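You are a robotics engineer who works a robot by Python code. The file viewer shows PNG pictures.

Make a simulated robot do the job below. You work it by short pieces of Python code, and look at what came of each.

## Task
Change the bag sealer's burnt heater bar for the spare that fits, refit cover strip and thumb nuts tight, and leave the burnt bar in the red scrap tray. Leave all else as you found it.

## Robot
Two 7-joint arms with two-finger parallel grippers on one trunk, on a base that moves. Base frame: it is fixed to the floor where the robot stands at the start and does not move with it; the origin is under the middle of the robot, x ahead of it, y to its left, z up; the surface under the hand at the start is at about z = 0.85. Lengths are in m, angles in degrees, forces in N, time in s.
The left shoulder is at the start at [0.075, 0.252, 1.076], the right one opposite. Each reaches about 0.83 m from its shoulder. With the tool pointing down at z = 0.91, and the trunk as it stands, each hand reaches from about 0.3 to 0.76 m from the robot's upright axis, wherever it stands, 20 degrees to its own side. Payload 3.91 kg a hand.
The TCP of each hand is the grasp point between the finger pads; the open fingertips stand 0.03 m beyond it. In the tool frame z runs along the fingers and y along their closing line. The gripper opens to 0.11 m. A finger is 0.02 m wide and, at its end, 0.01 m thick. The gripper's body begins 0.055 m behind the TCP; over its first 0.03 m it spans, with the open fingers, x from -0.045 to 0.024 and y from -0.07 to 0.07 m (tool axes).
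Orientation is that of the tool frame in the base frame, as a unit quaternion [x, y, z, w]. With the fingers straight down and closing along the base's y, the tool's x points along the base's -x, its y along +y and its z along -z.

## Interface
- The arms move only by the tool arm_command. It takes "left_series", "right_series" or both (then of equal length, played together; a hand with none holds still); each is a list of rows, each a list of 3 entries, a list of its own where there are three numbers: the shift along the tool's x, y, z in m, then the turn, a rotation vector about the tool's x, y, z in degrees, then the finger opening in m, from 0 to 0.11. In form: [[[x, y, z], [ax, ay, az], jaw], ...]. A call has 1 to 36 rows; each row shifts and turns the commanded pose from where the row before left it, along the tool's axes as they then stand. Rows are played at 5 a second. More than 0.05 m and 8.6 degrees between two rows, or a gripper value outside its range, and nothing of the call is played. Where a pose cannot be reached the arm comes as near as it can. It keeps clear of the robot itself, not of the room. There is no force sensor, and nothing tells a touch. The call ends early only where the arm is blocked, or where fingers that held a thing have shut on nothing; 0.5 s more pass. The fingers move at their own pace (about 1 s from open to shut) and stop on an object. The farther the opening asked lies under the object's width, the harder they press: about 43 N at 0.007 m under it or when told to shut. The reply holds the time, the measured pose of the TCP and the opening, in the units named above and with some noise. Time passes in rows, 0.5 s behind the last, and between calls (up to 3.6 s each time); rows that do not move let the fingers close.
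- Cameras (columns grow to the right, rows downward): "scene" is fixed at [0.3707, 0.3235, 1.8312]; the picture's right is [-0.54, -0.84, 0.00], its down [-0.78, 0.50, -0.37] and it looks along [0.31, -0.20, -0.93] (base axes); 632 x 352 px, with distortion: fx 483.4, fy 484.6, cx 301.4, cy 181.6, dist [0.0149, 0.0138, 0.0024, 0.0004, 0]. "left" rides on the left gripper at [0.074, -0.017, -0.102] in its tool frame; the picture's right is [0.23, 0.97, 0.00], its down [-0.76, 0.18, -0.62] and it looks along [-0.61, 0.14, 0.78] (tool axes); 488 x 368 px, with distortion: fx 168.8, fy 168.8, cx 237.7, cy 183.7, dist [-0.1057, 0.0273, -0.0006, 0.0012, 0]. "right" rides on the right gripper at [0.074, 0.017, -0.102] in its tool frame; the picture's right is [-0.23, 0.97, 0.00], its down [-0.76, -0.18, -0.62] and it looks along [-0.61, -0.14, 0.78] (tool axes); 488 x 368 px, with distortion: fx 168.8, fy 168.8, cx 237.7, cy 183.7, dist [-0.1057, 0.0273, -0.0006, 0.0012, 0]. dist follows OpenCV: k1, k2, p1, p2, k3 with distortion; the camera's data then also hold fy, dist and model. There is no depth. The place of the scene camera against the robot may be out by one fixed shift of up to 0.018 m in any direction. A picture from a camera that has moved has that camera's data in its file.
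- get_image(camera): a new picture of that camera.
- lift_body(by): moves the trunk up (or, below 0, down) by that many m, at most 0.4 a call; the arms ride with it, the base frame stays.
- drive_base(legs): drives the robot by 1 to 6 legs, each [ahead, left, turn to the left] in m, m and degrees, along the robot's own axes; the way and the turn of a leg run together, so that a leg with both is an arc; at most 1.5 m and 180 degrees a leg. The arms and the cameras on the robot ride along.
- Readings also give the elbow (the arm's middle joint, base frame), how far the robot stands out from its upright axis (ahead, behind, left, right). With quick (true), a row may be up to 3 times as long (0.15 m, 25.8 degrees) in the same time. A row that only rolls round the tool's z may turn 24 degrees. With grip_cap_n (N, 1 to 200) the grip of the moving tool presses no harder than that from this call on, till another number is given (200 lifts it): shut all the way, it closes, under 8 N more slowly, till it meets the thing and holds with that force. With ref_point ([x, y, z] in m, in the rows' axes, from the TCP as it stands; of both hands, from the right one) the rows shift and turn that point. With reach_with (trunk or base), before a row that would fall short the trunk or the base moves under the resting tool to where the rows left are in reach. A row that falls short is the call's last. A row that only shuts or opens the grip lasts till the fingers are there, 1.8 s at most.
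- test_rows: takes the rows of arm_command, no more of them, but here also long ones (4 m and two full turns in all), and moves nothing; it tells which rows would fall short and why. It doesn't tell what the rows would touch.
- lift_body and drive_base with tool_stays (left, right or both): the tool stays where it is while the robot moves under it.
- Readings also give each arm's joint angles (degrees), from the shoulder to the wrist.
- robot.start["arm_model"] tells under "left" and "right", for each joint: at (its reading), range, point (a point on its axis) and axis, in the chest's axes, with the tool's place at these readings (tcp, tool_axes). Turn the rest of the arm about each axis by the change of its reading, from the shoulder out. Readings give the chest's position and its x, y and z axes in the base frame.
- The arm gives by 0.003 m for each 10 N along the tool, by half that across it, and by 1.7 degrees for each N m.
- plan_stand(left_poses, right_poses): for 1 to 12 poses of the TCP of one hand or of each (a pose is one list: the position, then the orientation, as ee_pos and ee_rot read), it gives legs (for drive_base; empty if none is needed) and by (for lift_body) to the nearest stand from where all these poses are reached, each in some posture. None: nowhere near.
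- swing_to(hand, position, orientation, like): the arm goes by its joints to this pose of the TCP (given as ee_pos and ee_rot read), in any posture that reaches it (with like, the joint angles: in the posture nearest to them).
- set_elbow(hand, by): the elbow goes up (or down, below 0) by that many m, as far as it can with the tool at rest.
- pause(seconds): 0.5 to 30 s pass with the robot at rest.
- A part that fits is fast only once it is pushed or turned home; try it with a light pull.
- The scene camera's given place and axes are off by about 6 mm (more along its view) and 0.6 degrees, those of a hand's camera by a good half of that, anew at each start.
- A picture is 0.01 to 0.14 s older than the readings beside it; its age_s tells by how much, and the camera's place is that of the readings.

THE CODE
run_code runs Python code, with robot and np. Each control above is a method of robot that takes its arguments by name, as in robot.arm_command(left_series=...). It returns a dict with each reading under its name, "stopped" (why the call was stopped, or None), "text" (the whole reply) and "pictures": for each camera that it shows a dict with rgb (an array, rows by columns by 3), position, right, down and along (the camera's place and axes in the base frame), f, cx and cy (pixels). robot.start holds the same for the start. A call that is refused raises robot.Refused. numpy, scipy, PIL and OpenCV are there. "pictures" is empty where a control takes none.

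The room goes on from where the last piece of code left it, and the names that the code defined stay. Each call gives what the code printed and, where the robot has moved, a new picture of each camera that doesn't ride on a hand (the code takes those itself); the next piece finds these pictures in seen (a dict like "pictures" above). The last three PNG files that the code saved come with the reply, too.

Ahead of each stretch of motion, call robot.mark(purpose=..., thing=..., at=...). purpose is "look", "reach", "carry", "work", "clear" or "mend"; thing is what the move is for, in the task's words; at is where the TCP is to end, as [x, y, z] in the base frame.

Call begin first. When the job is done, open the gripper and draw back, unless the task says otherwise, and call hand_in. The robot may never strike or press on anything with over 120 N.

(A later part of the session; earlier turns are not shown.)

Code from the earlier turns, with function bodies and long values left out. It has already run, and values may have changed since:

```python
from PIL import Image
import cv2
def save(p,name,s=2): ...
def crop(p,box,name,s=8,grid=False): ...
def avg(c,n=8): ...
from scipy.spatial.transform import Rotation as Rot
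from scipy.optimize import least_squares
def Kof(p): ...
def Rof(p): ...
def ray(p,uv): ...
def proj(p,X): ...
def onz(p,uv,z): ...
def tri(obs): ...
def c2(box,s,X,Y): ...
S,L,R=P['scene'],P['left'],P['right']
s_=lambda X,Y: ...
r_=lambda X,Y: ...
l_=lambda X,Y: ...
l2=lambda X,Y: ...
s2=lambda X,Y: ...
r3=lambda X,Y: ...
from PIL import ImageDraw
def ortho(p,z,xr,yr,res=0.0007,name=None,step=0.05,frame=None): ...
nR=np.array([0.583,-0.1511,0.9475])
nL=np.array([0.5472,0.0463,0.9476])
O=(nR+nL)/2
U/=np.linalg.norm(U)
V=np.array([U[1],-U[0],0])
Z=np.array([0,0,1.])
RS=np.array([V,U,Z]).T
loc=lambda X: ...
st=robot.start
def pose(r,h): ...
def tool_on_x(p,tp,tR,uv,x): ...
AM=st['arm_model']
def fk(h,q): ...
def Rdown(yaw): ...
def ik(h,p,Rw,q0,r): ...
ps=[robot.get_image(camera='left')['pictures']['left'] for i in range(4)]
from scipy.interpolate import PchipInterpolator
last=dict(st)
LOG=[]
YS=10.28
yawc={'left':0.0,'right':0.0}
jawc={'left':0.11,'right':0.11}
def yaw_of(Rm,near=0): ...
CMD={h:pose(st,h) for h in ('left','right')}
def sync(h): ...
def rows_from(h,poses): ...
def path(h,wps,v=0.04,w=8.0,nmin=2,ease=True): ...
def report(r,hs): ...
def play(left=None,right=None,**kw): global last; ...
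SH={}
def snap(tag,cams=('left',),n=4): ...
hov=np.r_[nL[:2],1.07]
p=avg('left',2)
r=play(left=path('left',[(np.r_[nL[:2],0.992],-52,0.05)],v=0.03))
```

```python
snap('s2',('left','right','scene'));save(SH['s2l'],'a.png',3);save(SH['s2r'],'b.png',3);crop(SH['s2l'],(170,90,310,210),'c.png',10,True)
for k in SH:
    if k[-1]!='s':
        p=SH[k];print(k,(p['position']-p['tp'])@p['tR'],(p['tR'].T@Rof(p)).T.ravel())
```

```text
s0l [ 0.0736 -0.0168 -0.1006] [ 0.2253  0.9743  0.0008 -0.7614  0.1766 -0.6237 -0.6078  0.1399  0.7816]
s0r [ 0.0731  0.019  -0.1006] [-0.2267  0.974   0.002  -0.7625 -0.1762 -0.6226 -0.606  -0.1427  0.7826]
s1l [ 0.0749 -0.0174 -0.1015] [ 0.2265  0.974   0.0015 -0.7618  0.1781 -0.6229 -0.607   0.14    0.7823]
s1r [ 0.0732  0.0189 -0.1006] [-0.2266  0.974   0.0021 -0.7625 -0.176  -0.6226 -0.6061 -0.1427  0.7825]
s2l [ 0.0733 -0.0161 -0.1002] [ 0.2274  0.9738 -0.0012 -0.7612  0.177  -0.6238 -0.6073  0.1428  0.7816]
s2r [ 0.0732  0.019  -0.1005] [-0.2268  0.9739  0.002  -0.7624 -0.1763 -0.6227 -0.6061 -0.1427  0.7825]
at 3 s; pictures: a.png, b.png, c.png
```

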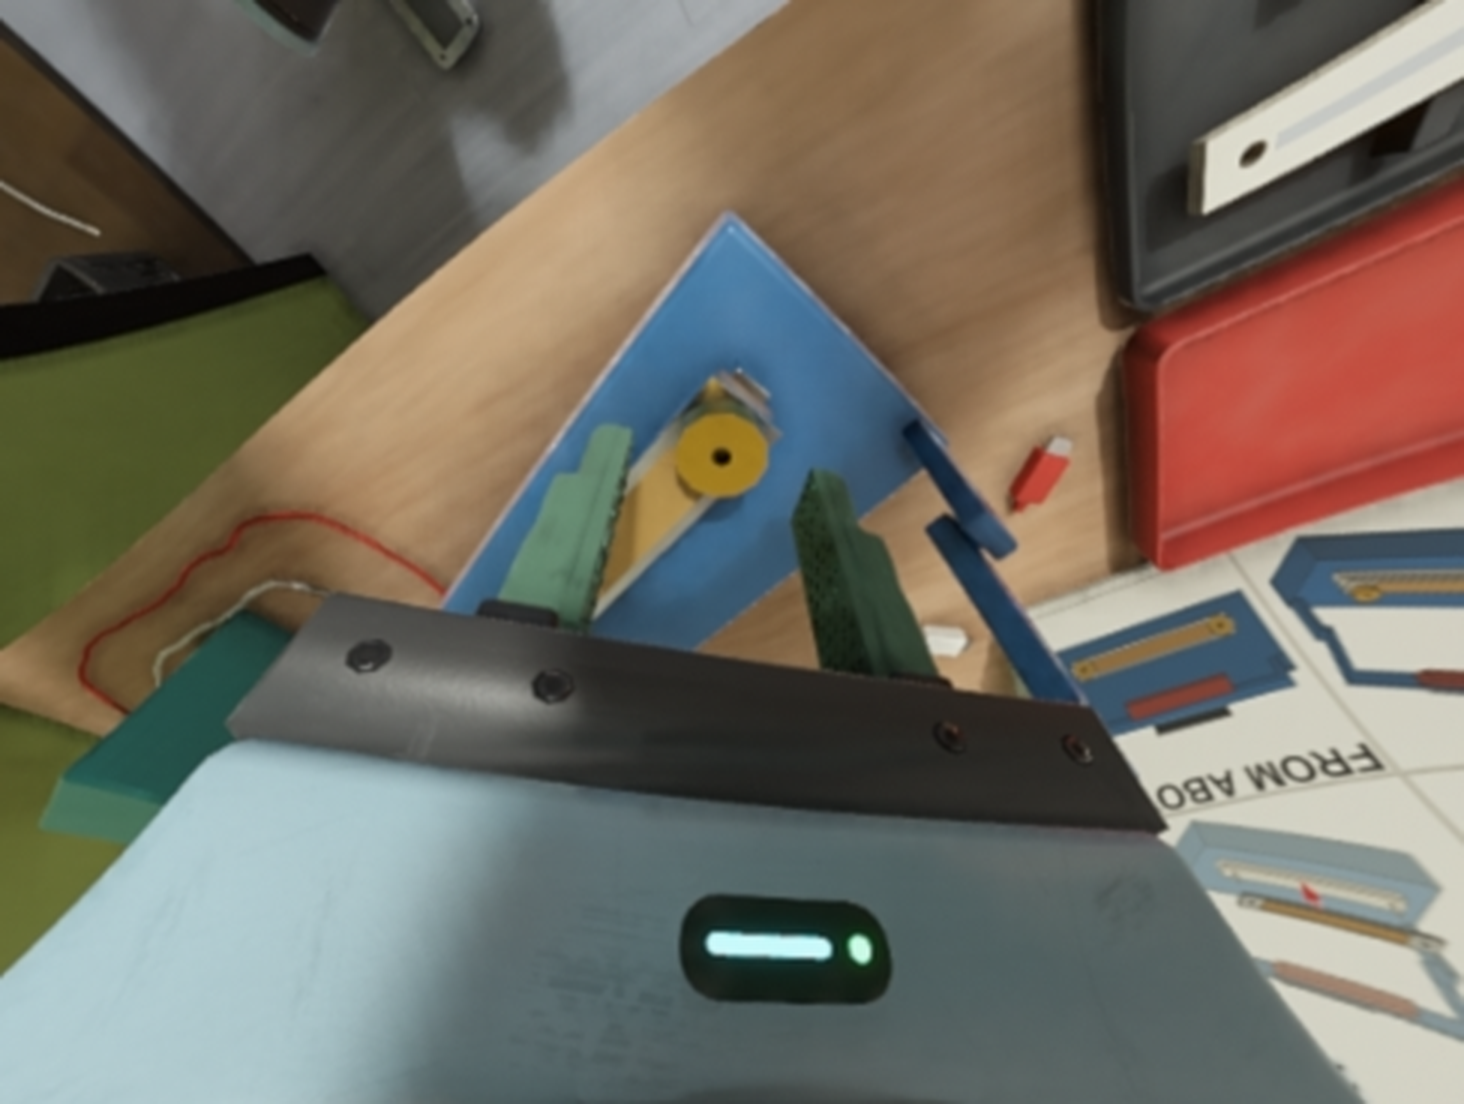

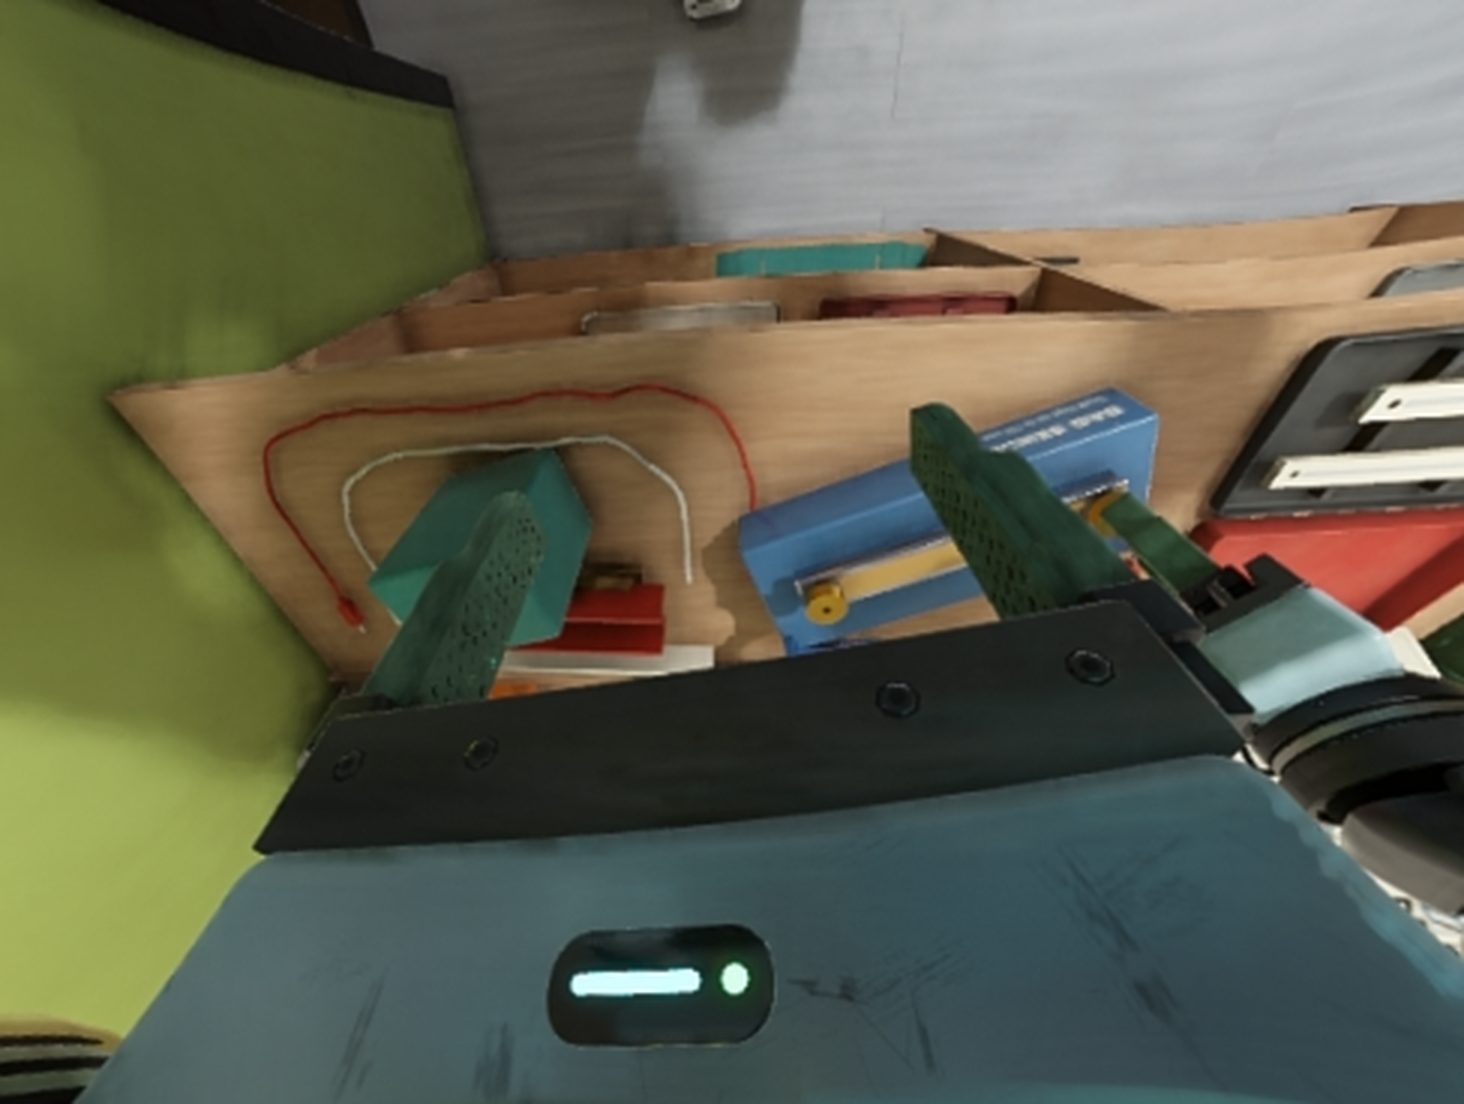

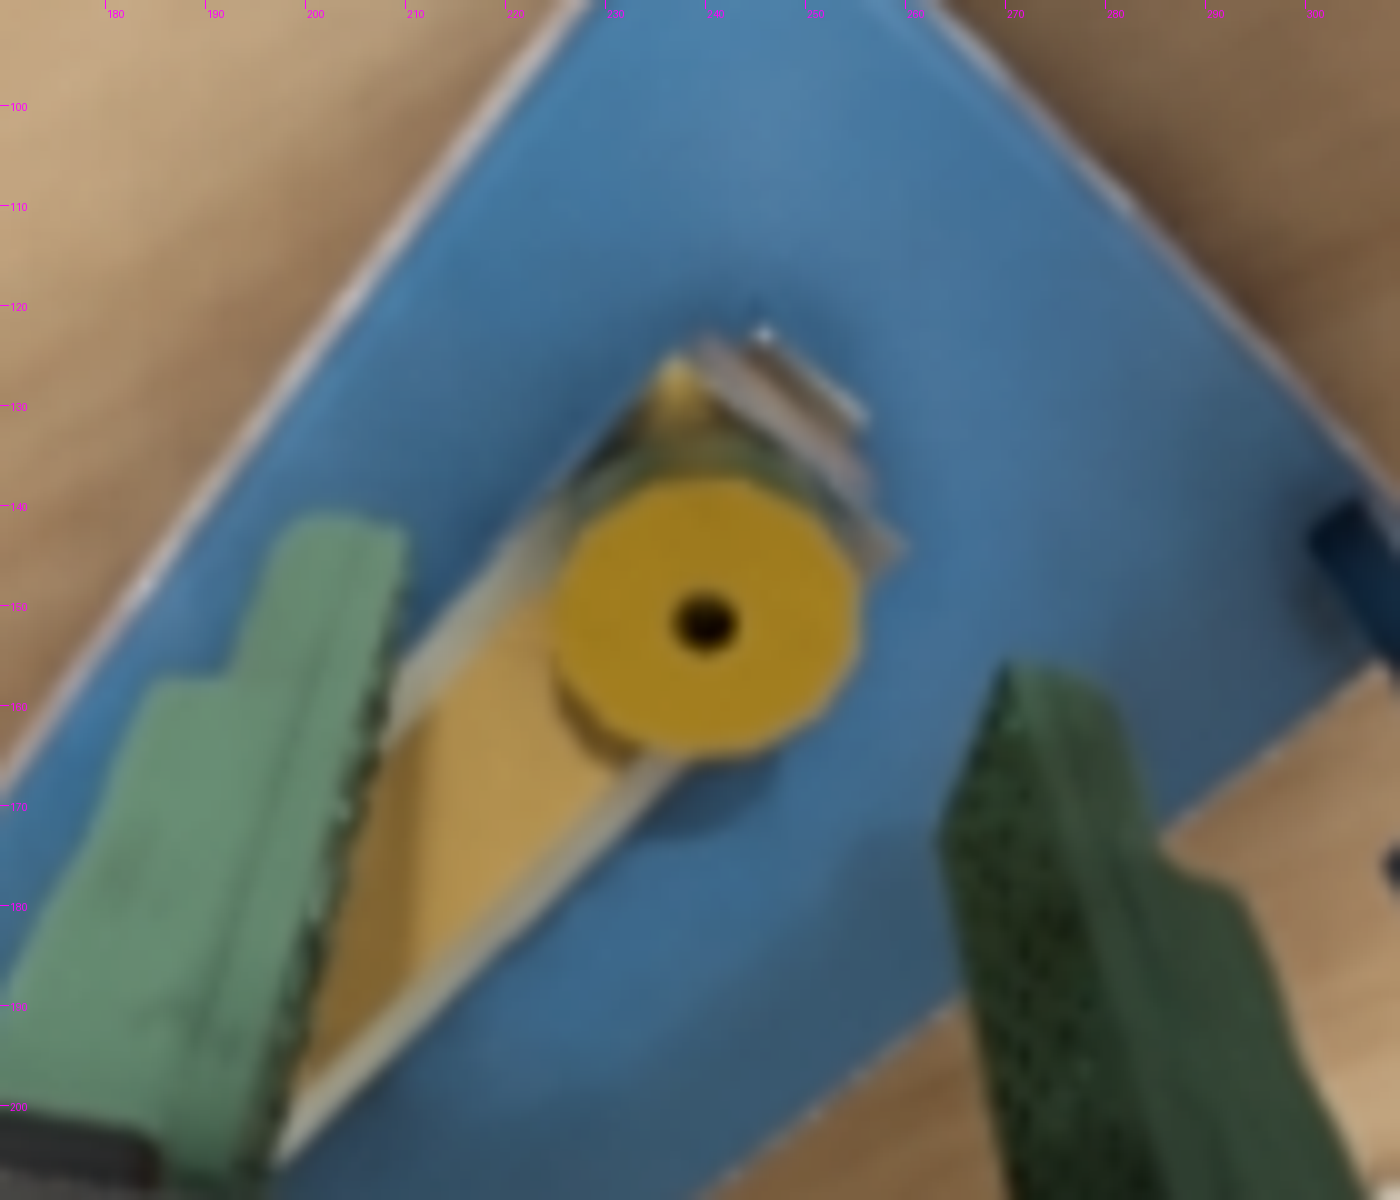

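```python
NOM={'left':np.array([0.074,-0.017,-0.102]),'right':np.array([0.074,0.017,-0.102])}
def orth(M):
    u,s,vt=np.linalg.svd(M);return u@vt
RN={h:orth(np.mean([p['tR'].T@Rof(p) for p in SH.values() if p['cam']==h],0)) for h in NOM}
# nominal axes: picture's right has no z
def nomR(sg):
    a=np.array([-0.6068,sg*0.1412,0.7822]);a/=np.linalg.norm(a);r=np.cross(a,[0,0,1.]);r/=np.linalg.norm(r);return np.array([r,np.cross(a,r),a]).T
RN={'left':nomR(1),'right':nomR(-1)};print(RN)
CAL={c:np.zeros(6) for c in ('left','right','scene')}
def cal(p,x=None,mode='cam'):
    x=CAL[p['cam']] if x is None else x
    q=dict(p)
    if mode=='ee' and p['cam']!='scene': Rm=p['tR']@RN[p['cam']];o=p['tp']+p['tR']@NOM[p['cam']]
    else: Rm=Rof(p);o=p['position']
    q['position']=o+Rm@x[:3];R2=Rm@Rot.from_rotvec(x[3:]).as_matrix();q['right'],q['down'],q['along']=R2.T;return q
def toolpose(p):
    Rm=Rof(p)@RN[p['cam']].T;return p['position']-Rm@NOM[p['cam']],Rm
def blob(p,X,rs=0.007,rr=0.0052,res=0.0002,ch=None):
    X=np.array(X,float);w=0.016
    im=ortho(p,X[2],(X[0]-w,X[0]+w),(X[1]-w,X[1]+w),res).astype(float)
    g=im[...,:2].mean(-1);n=g.shape;I,J=np.mgrid[:n[0],:n[1]];xs=X[0]+w-I*res;ys=X[1]+w-J*res
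    dog=cv2.GaussianBlur(g,(0,0),0.0015/res)-cv2.GaussianBlur(g,(0,0),0.003/res)
    dog[(xs-X[0])**2+(ys-X[1])**2>rs**2]=1e9;k=np.unravel_index(dog.argmin(),n);c=np.array([xs[k],ys[k]])
    for it in range(4):
        d=np.hypot(xs-c[0],ys-c[1]);bg=np.median(g[(d>rr)&(d<rr+0.002)]);mn=g[d<rr].min()
        W=np.clip((bg-g)/(bg-mn+1e-6)-0.2,0,0.35)*(d<rr);c=np.array([(W*xs).sum(),(W*ys).sum()])/W.sum()
    im=im.astype(np.uint8).copy();cv2.circle(im,(int((X[1]+w-c[1])/res),int((X[0]+w-c[0])/res)),2,(255,0,255),-1)
    return proj(p,np.r_[c,X[2]])[0],im[:160,:160]
PT={'nL':nL.copy(),'nR':nR.copy(),'lR':np.array([0.6015,0.2474,0.871]),'lL':np.array([0.635,0.4455,0.871]),'sR':np.array([0.5506,0.2863,0.871]),'sL':np.array([0.5745,0.4258,0.871])}
OBS={}
def addobs(d,name='a.png',**kw):
    tiles=[]
    for k,names in d.items():
        row=[]
        for n in names.split():
            uv,im=blob(cal(SH[k]),PT[n],**kw);OBS[k,n]=(uv,0.25);im=im.copy();cv2.putText(im,k+' '+n,(2,12),0,0.45,(255,0,255));tiles.append(im)
    while len(tiles)%8: tiles.append(tiles[0]*0)
    Image.fromarray(np.vstack([np.hstack(tiles[i:i+8]) for i in range(0,len(tiles),8)])).save(name)
addobs({'s0l':'nL nR lR sR sL','s0r':'nL nR lR sR','s0s':'nL nR','s1s':'lR lL sR sL','s1l':'nL nR lR sR','s2l':'nL lR'})
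def BA(mode='cam',apply=True,verbose=True,extra=None):
    names=sorted({n for k,n in OBS});cams=list(CAL)
    def f(x):
        C={c:x[6*i:6*i+6] for i,c in enumerate(cams)};Q={n:x[18+3*i:21+3*i] for i,n in enumerate(names)}
        cs={k:cal(SH[k],C[SH[k]['cam']],mode) for k in {k for k,n in OBS}}
        res=[(proj(cs[k],Q[n])[0]-uv)/s for (k,n),(uv,s) in OBS.items()]
        for c in cams: res.append(C[c]/(np.r_[[0.008]*3,[np.radians(.5)]*3] if c=='scene' else np.r_[[0.002]*3,[np.radians(.25)]*3]))
        if extra: res.append(extra(C,Q))
        return np.concatenate(res)
    x0=np.concatenate([CAL[c] for c in cams]+[PT[n] for n in names])
    s=least_squares(f,x0,x_scale=0.001,loss='soft_l1',f_scale=2);sd=np.sqrt(np.diag(np.linalg.pinv(s.jac.T@s.jac)))
    print(mode,'cost',s.cost,'n',len(OBS))
    for i,c in enumerate(cams): print(c,(s.x[6*i:6*i+3]*1000).round(1),np.degrees(s.x[6*i+3:6*i+6]).round(2),'sd',(sd[6*i:6*i+3]*1000).round(1))
    for i,n in enumerate(names): print(n,s.x[18+3*i:21+3*i],(sd[18+3*i:21+3*i]*1000).round(1))
    if verbose: print({k:tuple(float(z) for z in (s.fun[2*i:2*i+2]*OBS[k][1]).round(1)) for i,k in enumerate(OBS) if np.abs(s.fun[2*i:2*i+2]*OBS[k][1]).max()>0.35})
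    if apply:
        for i,c in enumerate(cams): CAL[c]=s.x[6*i:6*i+6]
        for i,n in enumerate(names): PT[n]=s.x[18+3*i:21+3*i]
BA('ee',False);BA('cam')
for k in ('s0l','s1l','s2l','s0r'):
    tp,tR=toolpose(SH[k]);print(k,tp,SH[k]['tp'],yaw_of(tR),np.degrees(tR[:2,2]))
```

```text
{'left': array([[ 0.2266, -0.7619, -0.6068],
       [ 0.974 ,  0.1773,  0.1412],
       [-0.    , -0.623 ,  0.7822]]), 'right': array([[-0.2266, -0.7619, -0.6068],
       [ 0.974 , -0.1773, -0.1412],
       [ 0.    , -0.623 ,  0.7822]])}
ee cost 11.863448865133286 n 21
left [0.4 0.7 0.4] [-0.2   0.14 -0.25] sd [1.  1.3 1.5]
right [1.8 1.3 0.4] [-0.17  0.18  0.07] sd [1.9 1.6 1.7]
scene [-1.1  3.9  7.3] [ 0.17  0.13 -0.37] sd [5.1 5.4 3.6]
lL [0.6179 0.4383 0.9314] [1.8 1.9 0.6]
lR [0.6008 0.2484 0.8781] [1.6 1.3 2.4]
nL [0.5492 0.0478 0.951 ] [1.2 1.  2. ]
nR [ 0.5866 -0.1499  0.9491] [1.6 1.6 2.4]
sL [0.5729 0.4245 0.8771] [2.1 2.1 3.7]
sR [0.5507 0.2865 0.8782] [1.6 1.3 2.4]
{('s1l', 'nL'): (-0.5, -0.2), ('s2l', 'nL'): (0.4, 0.1)}
cam cost 8.36904241148023 n 21
left [-0.8  0.9  0.4] [-0.23 -0.08  0.16] sd [1.  1.3 1.4]
right [1.2 0.9 0.3] [-0.1   0.08  0.39] sd [1.7 1.5 1.7]
scene [-1.   2.2 10.5] [0.13 0.25 0.14] sd [5.2 5.3 3.5]
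lL [0.6317 0.4406 0.8917] [1.8 1.9 0.6]
lR [0.6022 0.2463 0.8776] [1.6 1.3 2.3]
nL [0.5488 0.0467 0.9506] [1.2 0.9 1.9]
nR [ 0.5837 -0.1501  0.9496] [1.5 1.6 2.3]
sL [0.5758 0.4223 0.877 ] [2.  2.1 3.7]
sR [0.5519 0.2849 0.8778] [1.5 1.3 2.4]
{}
s0l [0.5169 0.2084 1.1663] [0.5164 0.2083 1.1676] 0.03615191784384093 [ 0.0614 -0.031 ]
s1l [0.5428 0.0626 1.0691] [0.5438 0.0625 1.0696] -35.02937155430752 [-0.0814  0.1778]
s2l [0.5473 0.0463 0.9912] [0.546  0.0462 0.9929] -52.16196326434642 [-0.2159 -0.0885]
s0r [ 0.3884 -0.1882  1.102 ] [ 0.3876 -0.19    1.1035] -0.005770627478265949 [-0.0577  0.011 ]
at 3 s; pictures: a.png
```

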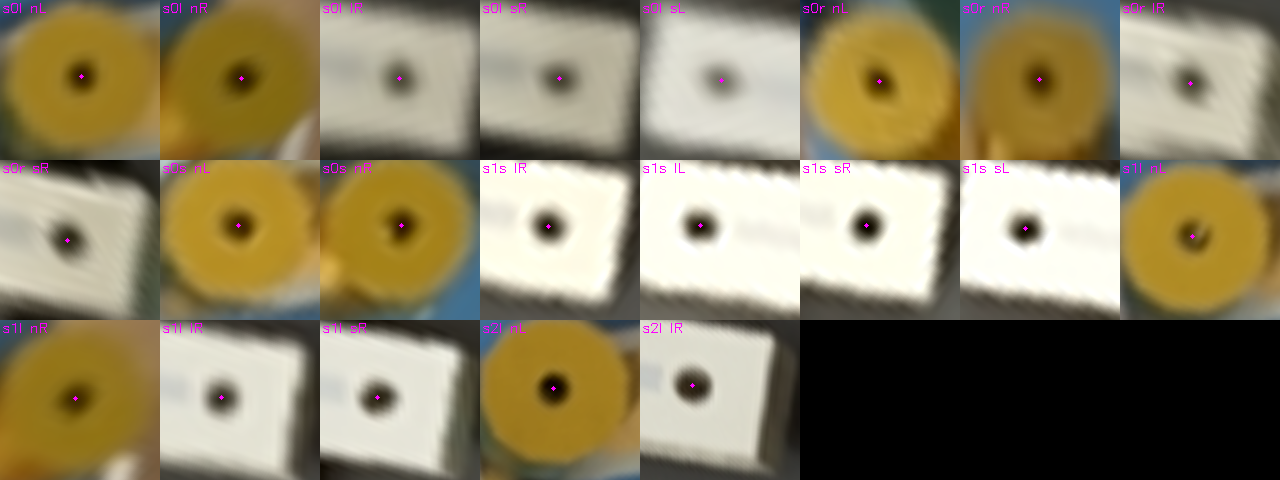

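```python
def toolcam(h,x=None):
    p=dict(SH['s0'+h[0]]);p['position']=NOM[h];p['right'],p['down'],p['along']=RN[h].T;return cal(p,x)
def overlay(p,box,s,name,segs,cam):
    im=Image.fromarray(p['rgb']).crop(box); im=im.resize((im.width*s,im.height*s),Image.BICUBIC);d=ImageDraw.Draw(im)
    for sg in segs:
        uv=(proj(cam,sg)-box[:2]+0.5)*s
        if len(uv)==1: d.ellipse([uv[0,0]-2,uv[0,1]-2,uv[0,0]+2,uv[0,1]+2],fill=(255,0,255))
        else: d.line([tuple(u) for u in uv],fill=(255,0,255))
    if name: im.save(name)
    return im
def fing(g): return [[[.01,s*g/2,-.02],[.01,s*g/2,.03],[-.01,s*g/2,.03],[-.01,s*g/2,-.02]] for s in (-1,1)]+[[[.01,s*g/2,.03],[.01,s*(g/2+.01),.03],[.01,s*(g/2+.01),0]] for s in (-1,1)]
overlay(SH['s2l'],(170,110,310,210),10,'a.png',fing(0.05),toolcam('left'))
ims=[]
SC={'left':[(369,656),(552,686),(950,736),(1078,748)],'right':[(347,764),(481,752),(897,698),(1089,666)]}
for h,k in (('left','s1l'),('right','s0r')):
    row=[]
    for X,Y in SC[h]:
        u=int(X/3);v=int(Y/3);a=SH[k]['rgb'][v-12:v+12,u-12:u+12].astype(float);a=np.clip(a*(120/np.median(a)),0,255).astype(np.uint8);row.append(cv2.resize(a,None,fx=15,fy=15,interpolation=cv2.INTER_CUBIC));print(h,u-12,v-12)
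        o,d=ray(toolcam(h),c2((0,0),3,X,Y));print('  ',o+d*(0.024-o[0])/d[0])
    ims.append(np.hstack(row))
Image.fromarray(np.vstack(ims)).save('b.png')
overlay(SH['s0r'],(130,110,370,230),7,'c.png',fing(0.11),toolcam('right'))
```

```text
left 111 206
   [ 0.024  -0.045  -0.0685]
left 172 216
   [ 0.024  -0.0248 -0.0685]
left 304 233
   [ 0.024   0.0244 -0.0684]
left 347 237
   [ 0.024   0.0447 -0.0684]
right 103 242
   [ 0.024  -0.0445 -0.0702]
right 148 238
   [ 0.024  -0.0233 -0.0704]
right 287 220
   [ 0.024   0.0267 -0.0705]
right 351 210
   [ 0.024   0.047  -0.0706]
at 3 s; pictures: a.png, b.png, c.png
```

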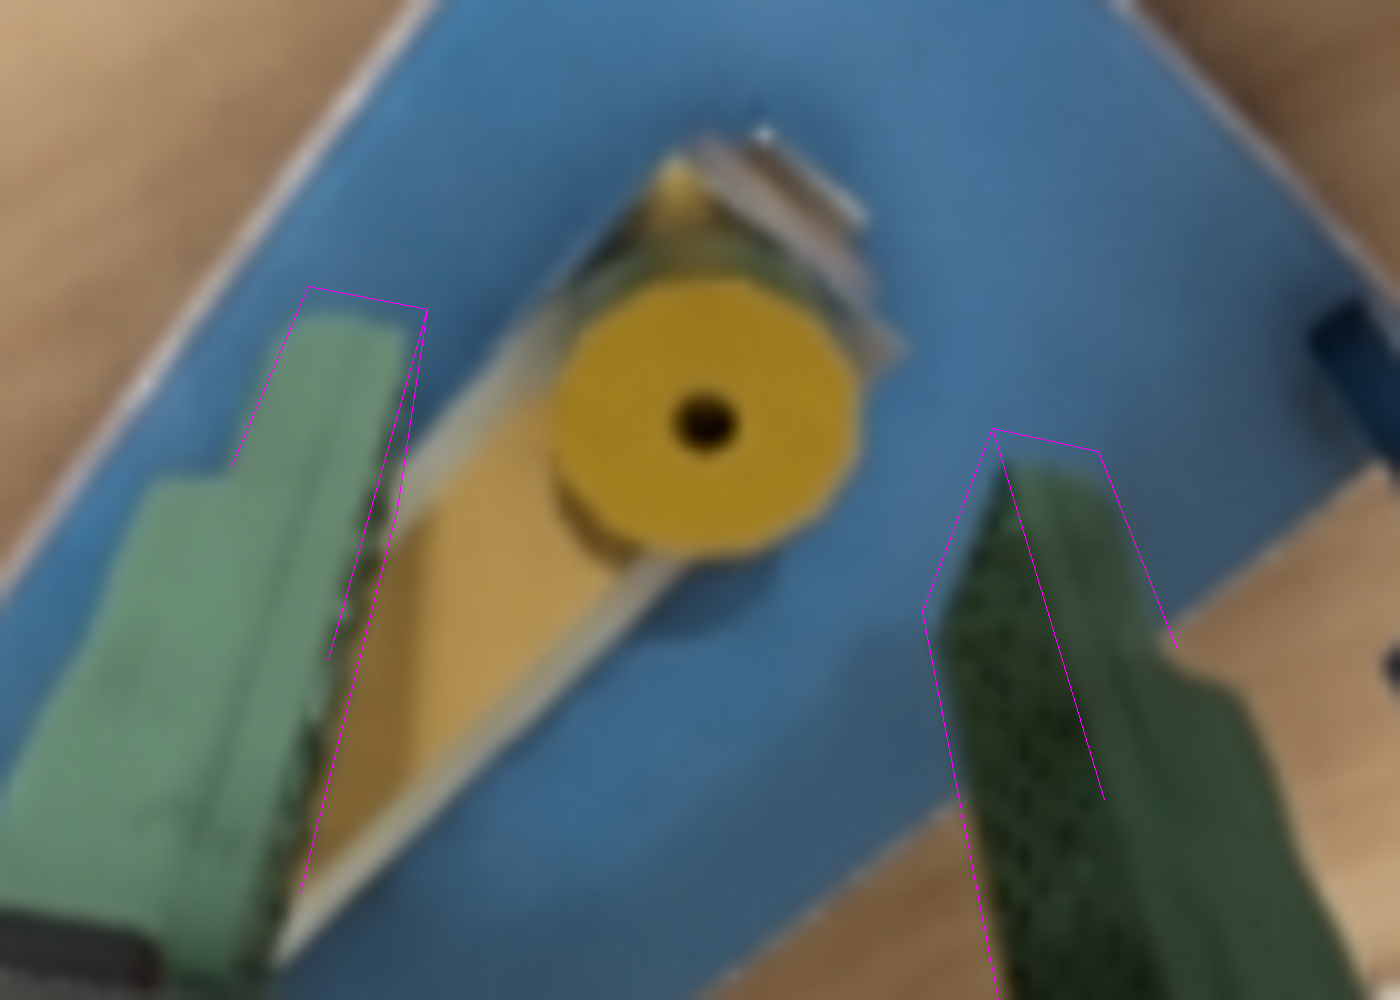

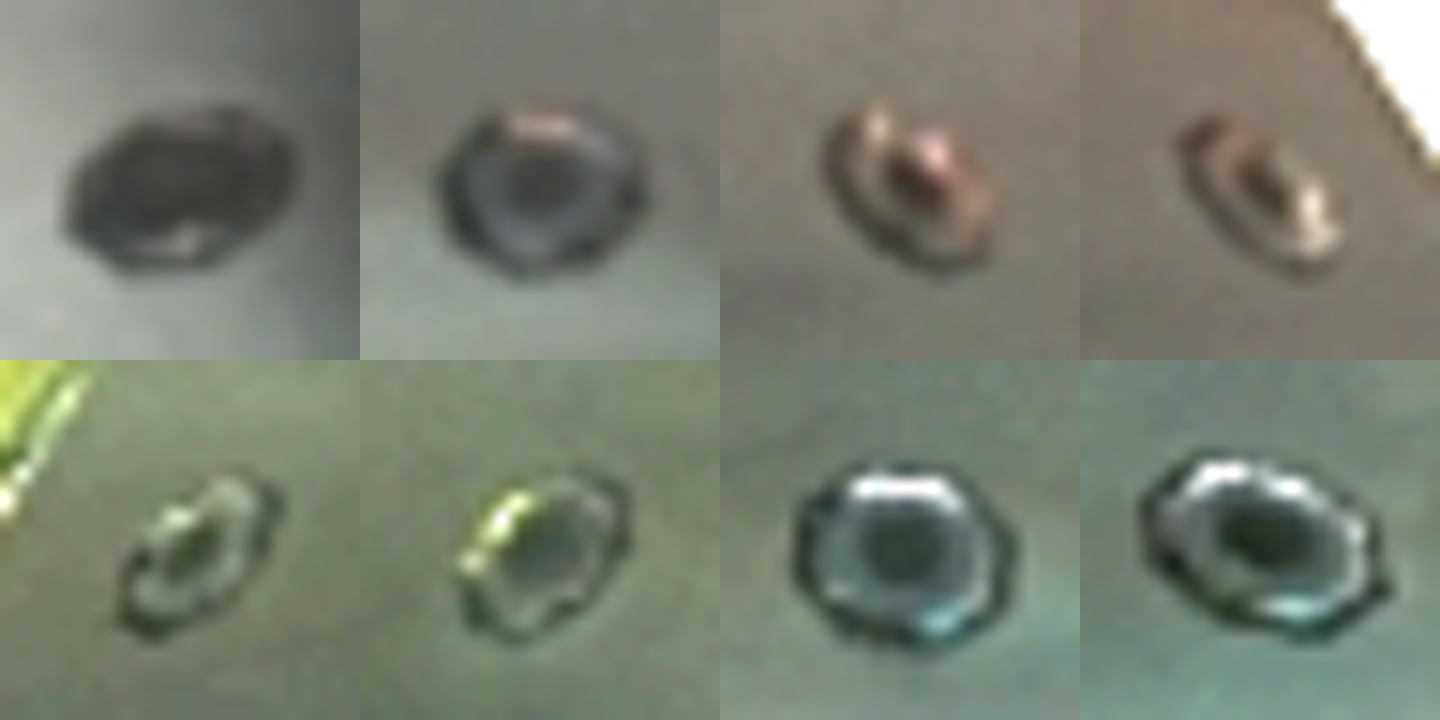

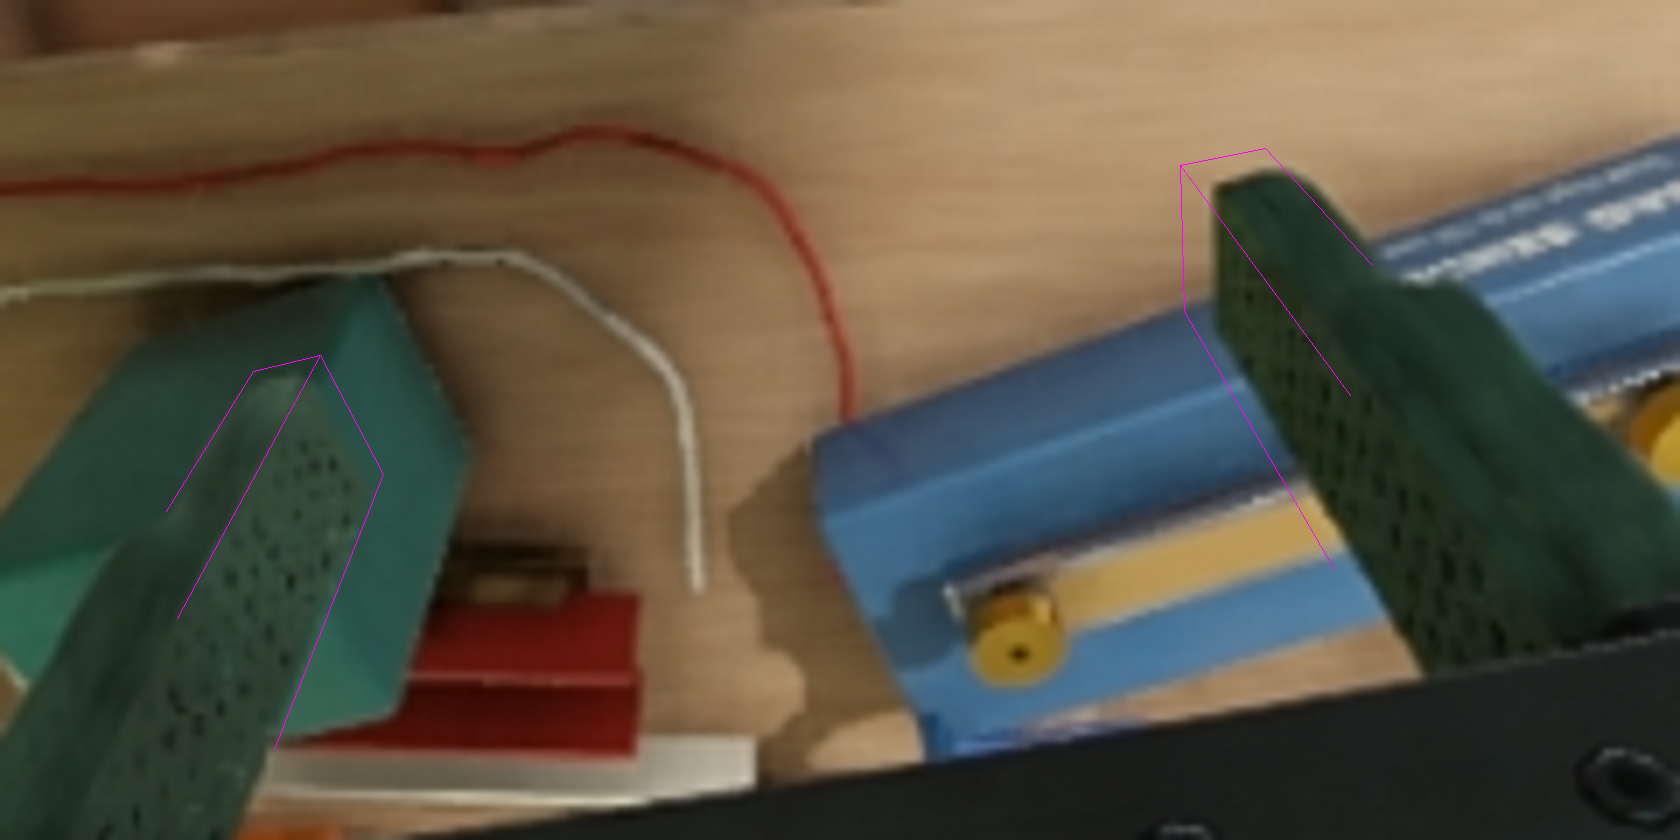

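```python
GOB=[('left',(0,-1),c2((111,206),15,182,187)),('left',(1,-1),c2((172,216),15,543-360,187)),('left',(1,1),c2((304,233),15,912-720,185)),('left',(0,1),c2((347,237),15,1262-1080,192)),
('right',(0,-1),c2((103,242),15,198,555-360)),('right',(1,-1),c2((148,238),15,544-360,553-360)),('right',(1,1),c2((287,220),15,905-720,552-360)),('right',(0,1),c2((351,210),15,1263-1080,541-360))]
FOB=[('left',0.05,1,-1,c2((170,110),10,407,330)),('left',0.05,1,1,c2((170,110),10,1006,460)),('left',0.05,-1,1,c2((170,110),10,938,635)),
('left',0.11,1,-1,c2((10,60),8,1320,600)),('left',0.11,1,1,c2((190,80),9,1003,748)),('left',0.11,-1,1,c2((190,80),9,932,890)),
('right',0.11,1,1,c2((235,115),9,615,192)),('right',0.11,-1,1,c2((235,115),9,616,375)),('right',0.11,1,-1,c2((130,110),7,303,372)),('right',0.11,-1,-1,c2((130,110),7,366,490))]
PT['g1']=np.array([0.024,0.045,-0.069]);PT['g2']=np.array([0.01,0.025,0.027]);PT['g3']=np.zeros(3)
def extra(C,Q):
    tc={h:toolcam(h,C[h]) for h in NOM};g1,g2,g3=Q['g1'],Q['g2'],Q['g3'];res=[]
    for h,(i,s),uv in GOB: res.append((proj(tc[h],[g1[0],s*(g1[1],g2[1])[i],g1[2]])[0]-uv)/0.35)
    for h,g,sx,sy,uv in FOB: res.append((proj(tc[h],[sx*g2[0],sy*(g/2+g3[0]),g2[2]])[0]-uv)/0.6)
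    res.append(g3/0.0005);res.append([(g1[0]-0.024)/0.001,(Q['nL'][2]-Q['nR'][2])/0.0003]+[(Q[n][2]-Q['lR'][2])/0.0003 for n in ('lL','sL','sR')])
    return np.concatenate(res)
def BA(mode='cam',apply=True,verbose=True):
    names=sorted({n for k,n in OBS})+['g1','g2','g3'];cams=list(CAL)
    def f(x):
        C={c:x[6*i:6*i+6] for i,c in enumerate(cams)};Q={n:x[18+3*i:21+3*i] for i,n in enumerate(names)}
        cs={k:cal(SH[k],C[SH[k]['cam']],mode) for k in {k for k,n in OBS}}
        res=[(proj(cs[k],Q[n])[0]-uv)/s for (k,n),(uv,s) in OBS.items()]
        for c in cams: res.append(C[c]/(np.r_[[0.008]*3,[np.radians(.5)]*3] if c=='scene' else np.r_[[0.002]*3,[np.radians(.25)]*3]))
        res.append(extra(C,Q))
        return np.concatenate(res)
    x0=np.concatenate([CAL[c] for c in cams]+[PT[n] for n in names])
    s=least_squares(f,x0,x_scale=0.001,loss='soft_l1',f_scale=2,max_nfev=30);sd=np.sqrt(np.diag(np.linalg.pinv(s.jac.T@s.jac)))
    print(mode,'cost',s.cost,'n',len(OBS))
    for i,c in enumerate(cams): print(c,(s.x[6*i:6*i+3]*1000).round(1),np.degrees(s.x[6*i+3:6*i+6]).round(2),'sd',(sd[6*i:6*i+3]*1000).round(1))
    for i,n in enumerate(names): print(n,s.x[18+3*i:21+3*i],(sd[18+3*i:21+3*i]*1000).round(1))
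    if verbose: print({k:tuple(float(z) for z in (s.fun[2*i:2*i+2]*OBS[k][1]).round(1)) for i,k in enumerate(OBS) if np.abs(s.fun[2*i:2*i+2]*OBS[k][1]).max()>0.35})
    if apply:
        for i,c in enumerate(cams): CAL[c]=s.x[6*i:6*i+6]
        for i,n in enumerate(names): PT[n]=s.x[18+3*i:21+3*i]
BA('ee',False);BA('cam')
```

```text
ee cost 23.28429554836775 n 21
left [-1.1  1.9 -0.6] [-0.13  0.06 -0.  ] sd [0.3 1.1 1.3]
right [-0.8  1.   2.2] [-0.25  0.47  0.19] sd [0.2 1.1 1.3]
scene [-1.1  2.4  7.5] [ 0.15  0.23 -0.15] sd [4.9 5.1 2.5]
lL [0.6336 0.4429 0.88  ] [1.4 1.3 1.9]
lR [0.601  0.2468 0.88  ] [0.9 0.7 1.8]
nL [0.5492 0.046  0.951 ] [0.6 0.4 1.7]
nR [ 0.5851 -0.1508  0.9508] [0.7 0.7 1.7]
sL [0.5736 0.4225 0.88  ] [1.1 1.1 1.9]
sR [0.5511 0.2851 0.88  ] [0.9 0.7 1.8]
g1 [ 0.0231  0.0455 -0.0693] [0.6 0.6 1.6]
g2 [0.0095 0.025  0.0247] [0.2 0.3 1.8]
g3 [0.0007 0.     0.    ] [0.4 0.5 0.5]
{('s1l', 'nL'): (-0.6, -0.2), ('s1l', 'lR'): (0.2, -0.5), ('s1l', 'sR'): (0.0, -0.4), ('s2l', 'nL'): (0.6, 0.2)}
cam cost 18.296225205744932 n 21
left [-1.   1.8 -0.6] [-0.2  -0.02  0.09] sd [0.3 1.1 1.3]
right [-0.8  0.8  2.2] [-0.33  0.46  0.26] sd [0.2 1.1 1.3]
scene [-1.3  1.5  9.5] [0.1  0.26 0.04] sd [4.9 5.1 2.5]
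lL [0.635  0.4424 0.879 ] [1.4 1.3 1.8]
lR [0.6019 0.2464 0.879 ] [0.9 0.7 1.8]
nL [0.5492 0.0464 0.951 ] [0.5 0.4 1.6]
nR [ 0.584  -0.1499  0.951 ] [0.7 0.7 1.6]
sL [0.5751 0.4221 0.8789] [1.1 1.1 1.8]
sR [0.5516 0.285  0.879 ] [0.8 0.7 1.8]
g1 [ 0.0231  0.0455 -0.0693] [0.6 0.6 1.6]
g2 [0.0095 0.025  0.0246] [0.2 0.3 1.7]
g3 [0.0006 0.     0.    ] [0.3 0.5 0.5]
{('s1l', 'nL'): (0.1, 0.4), ('s1l', 'lR'): (0.1, 0.4)}
at 3 s; pictures: none, as the robot has not moved
```

```python
def setframe():
    global nL,nR,O,U,V,RS,YS
    nL,nR=PT['nL'].copy(),PT['nR'].copy()
    O=(nR+nL)/2; O[2]=0; U=(nL-nR);U[2]=0;print('span',np.linalg.norm(U));U/=np.linalg.norm(U); V=np.array([U[1],-U[0],0]);RS=np.array([V,U,Z]).T;YS=np.degrees(np.arctan2(V[1],V[0]));print(O,YS)
setframe()
W=lambda v,u,z:O+RS@np.array([v,u,z])
def orth_l(k,z,vr=(-0.045,0.035),ur=(-0.14,0.14),res=0.0002):
    im=ortho(cal(SH[k]),z,vr,ur,res=res,frame=(O,RS)).copy()
    for v in np.arange(-0.04,0.0401,0.005):
        y=int(round((vr[1]-v)/res))
        for u in np.arange(-0.14,0.1401,0.01):
            x=int(round((ur[1]-u)/res));cv2.circle(im,(x,y),2 if abs(v)<1e-6 else 1,(255,0,255) if abs(v)<1e-6 or abs(abs(u)-0.1)<1e-6 else (0,0,0),-1)
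    return im
Image.fromarray(np.vstack([orth_l(k,0.939) for k in ('s0r','s0l','s1l','s2l')])).save('a.png')
```

```text
span 0.19942848930394586
[ 0.5666 -0.0518  0.    ] 10.058137429276675
at 3 s; pictures: a.png
```

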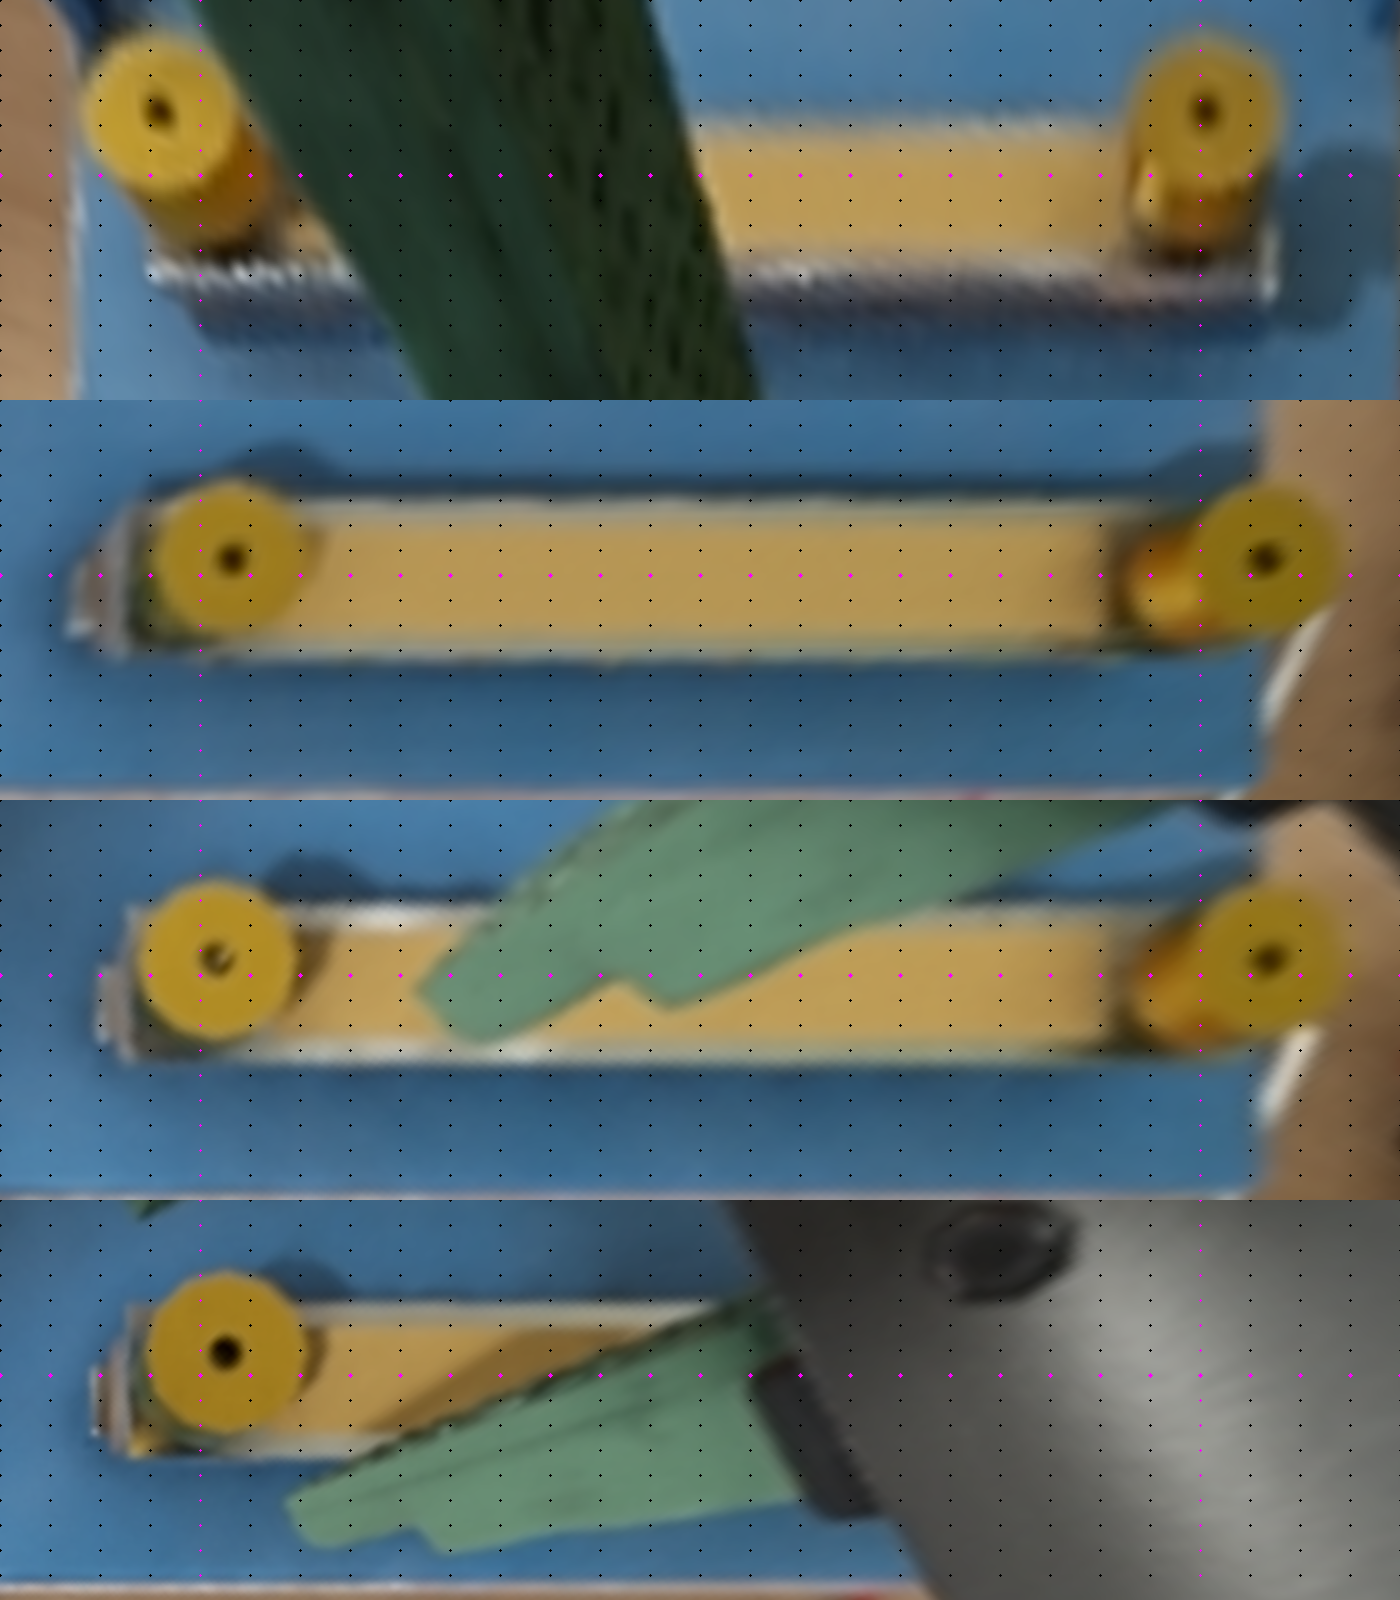

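```python
from scipy.ndimage import map_coordinates
def nutfit(p,X,show=None):
    X=np.array(X,float);res=0.0001;w=0.025
    im=ortho(p,X[2],(X[0]-w,X[0]+w),(X[1]-w,X[1]+w),res).astype(float)
    th=np.radians(np.arange(0,360,2.));rs=np.arange(0.0115,0.0185,0.00005);c=X[:2].copy()
    for it in range(3):
        I=(X[0]+w-c[0]-np.cos(th)[:,None]*rs)/res;J=(X[1]+w-c[1]-np.sin(th)[:,None]*rs)/res
        pr=np.stack([map_coordinates(cv2.GaussianBlur(im[...,k],(0,0),2),[I,J],order=1) for k in range(3)],-1)
        g=np.linalg.norm(np.gradient(pr,axis=1),axis=2)*np.exp(-((rs-0.0148)/0.002)**2/2);e=rs[g.argmax(1)]
        A=np.c_[np.ones_like(th),np.cos(th),np.sin(th),np.cos(12*th),np.sin(12*th)]
        s=least_squares(lambda x:(A@x-e)*1000,np.r_[0.015,0,0,0,0],loss='cauchy',f_scale=0.15).x;c=c+s[1:3]
    vert=np.degrees(np.arctan2(s[4],s[3]))/12
    return c,s[0],(vert+15)%30,np.hypot(s[3],s[4])*1000
for k in ('s0l','s1l','s2l'): print(k,nutfit(cal(SH[k]),nL))
```

```text
s0l (array([0.5496, 0.0468]), np.float64(0.014845660534892873), np.float64(26.913696695022722), np.float64(0.1491061973136532))
s1l (array([0.5488, 0.0464]), np.float64(0.014846182809303034), np.float64(26.326247138274283), np.float64(0.12515290924293215))
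s2l (array([0.5495, 0.0464]), np.float64(0.014745021645015151), np.float64(23.688602723475256), np.float64(0.13473447995067342))
at 3 s; pictures: none, as the robot has not moved
```

```python
def grip(h,j,**kw): return play(**{h:[(CMD[h][0],yawc[h],j)]},**kw)
def tpose(h,tag='t'):
    p=snap(tag,(h,));tp,tR=toolpose(p);print(' cam-pose',h,tp,'err',((tp-CMD[h][0])*1000).round(1),'yaw %.2f'%yaw_of(tR,yawc[h]),'tilt',np.degrees(tR[:2,2]).round(2));return tp,tR
r=play(left=path('left',[(np.array([0.5493,0.0464,0.9665]),-35,0.046)],v=0.015))
tp,tR=tpose('left','s3');c=nutfit(cal(SH['s3l']),nL);print(c,(np.r_[c[0],nL[2]]-tp)@tR)
crop(SH['s3l'],(170,100,310,220),'a.png',8,True)
if np.abs(((np.r_[c[0],nL[2]]-tp)@tR)[:2]).max()<0.0015:
    grip('left',0.02);tp,tR=tpose('left','s4');crop(SH['s4l'],(170,100,310,220),'b.png',8,True)
```

```text
left t 4.6 pos [0.5491 0.0477 0.9667] err mm [-0.2  1.3  0.2] yaw -34.9 (cmd -35.0) tilt [-0.18  0.18] gap 0.0472 q [131.4, 15.8, -90.5, 81.8, -80.8, 93.8, -148.8]
 cam-pose left [0.5489 0.0473 0.9654] err [-0.4  0.9 -1.1] yaw -35.02 tilt [-0.14  0.12]
(array([0.5493, 0.0472]), np.float64(0.014769653305340694), np.float64(25.299985843560172), np.float64(0.14050713551637206)) [-0.0004  0.0002  0.0143]
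left t 5.2 pos [0.5499 0.0456 0.9672] err mm [ 0.6 -0.8  0.7] yaw -34.9 (cmd -35.0) tilt [-0.04  0.25] gap 0.0291 q [131.5, 15.8, -90.4, 81.7, -80.8, 93.9, -148.8]
 cam-pose left [0.5486 0.0467 0.9663] err [-0.7  0.3 -0.2] yaw -34.91 tilt [-0.02  0.3 ]
at 5 s; pictures: scene, a.png, b.png
```

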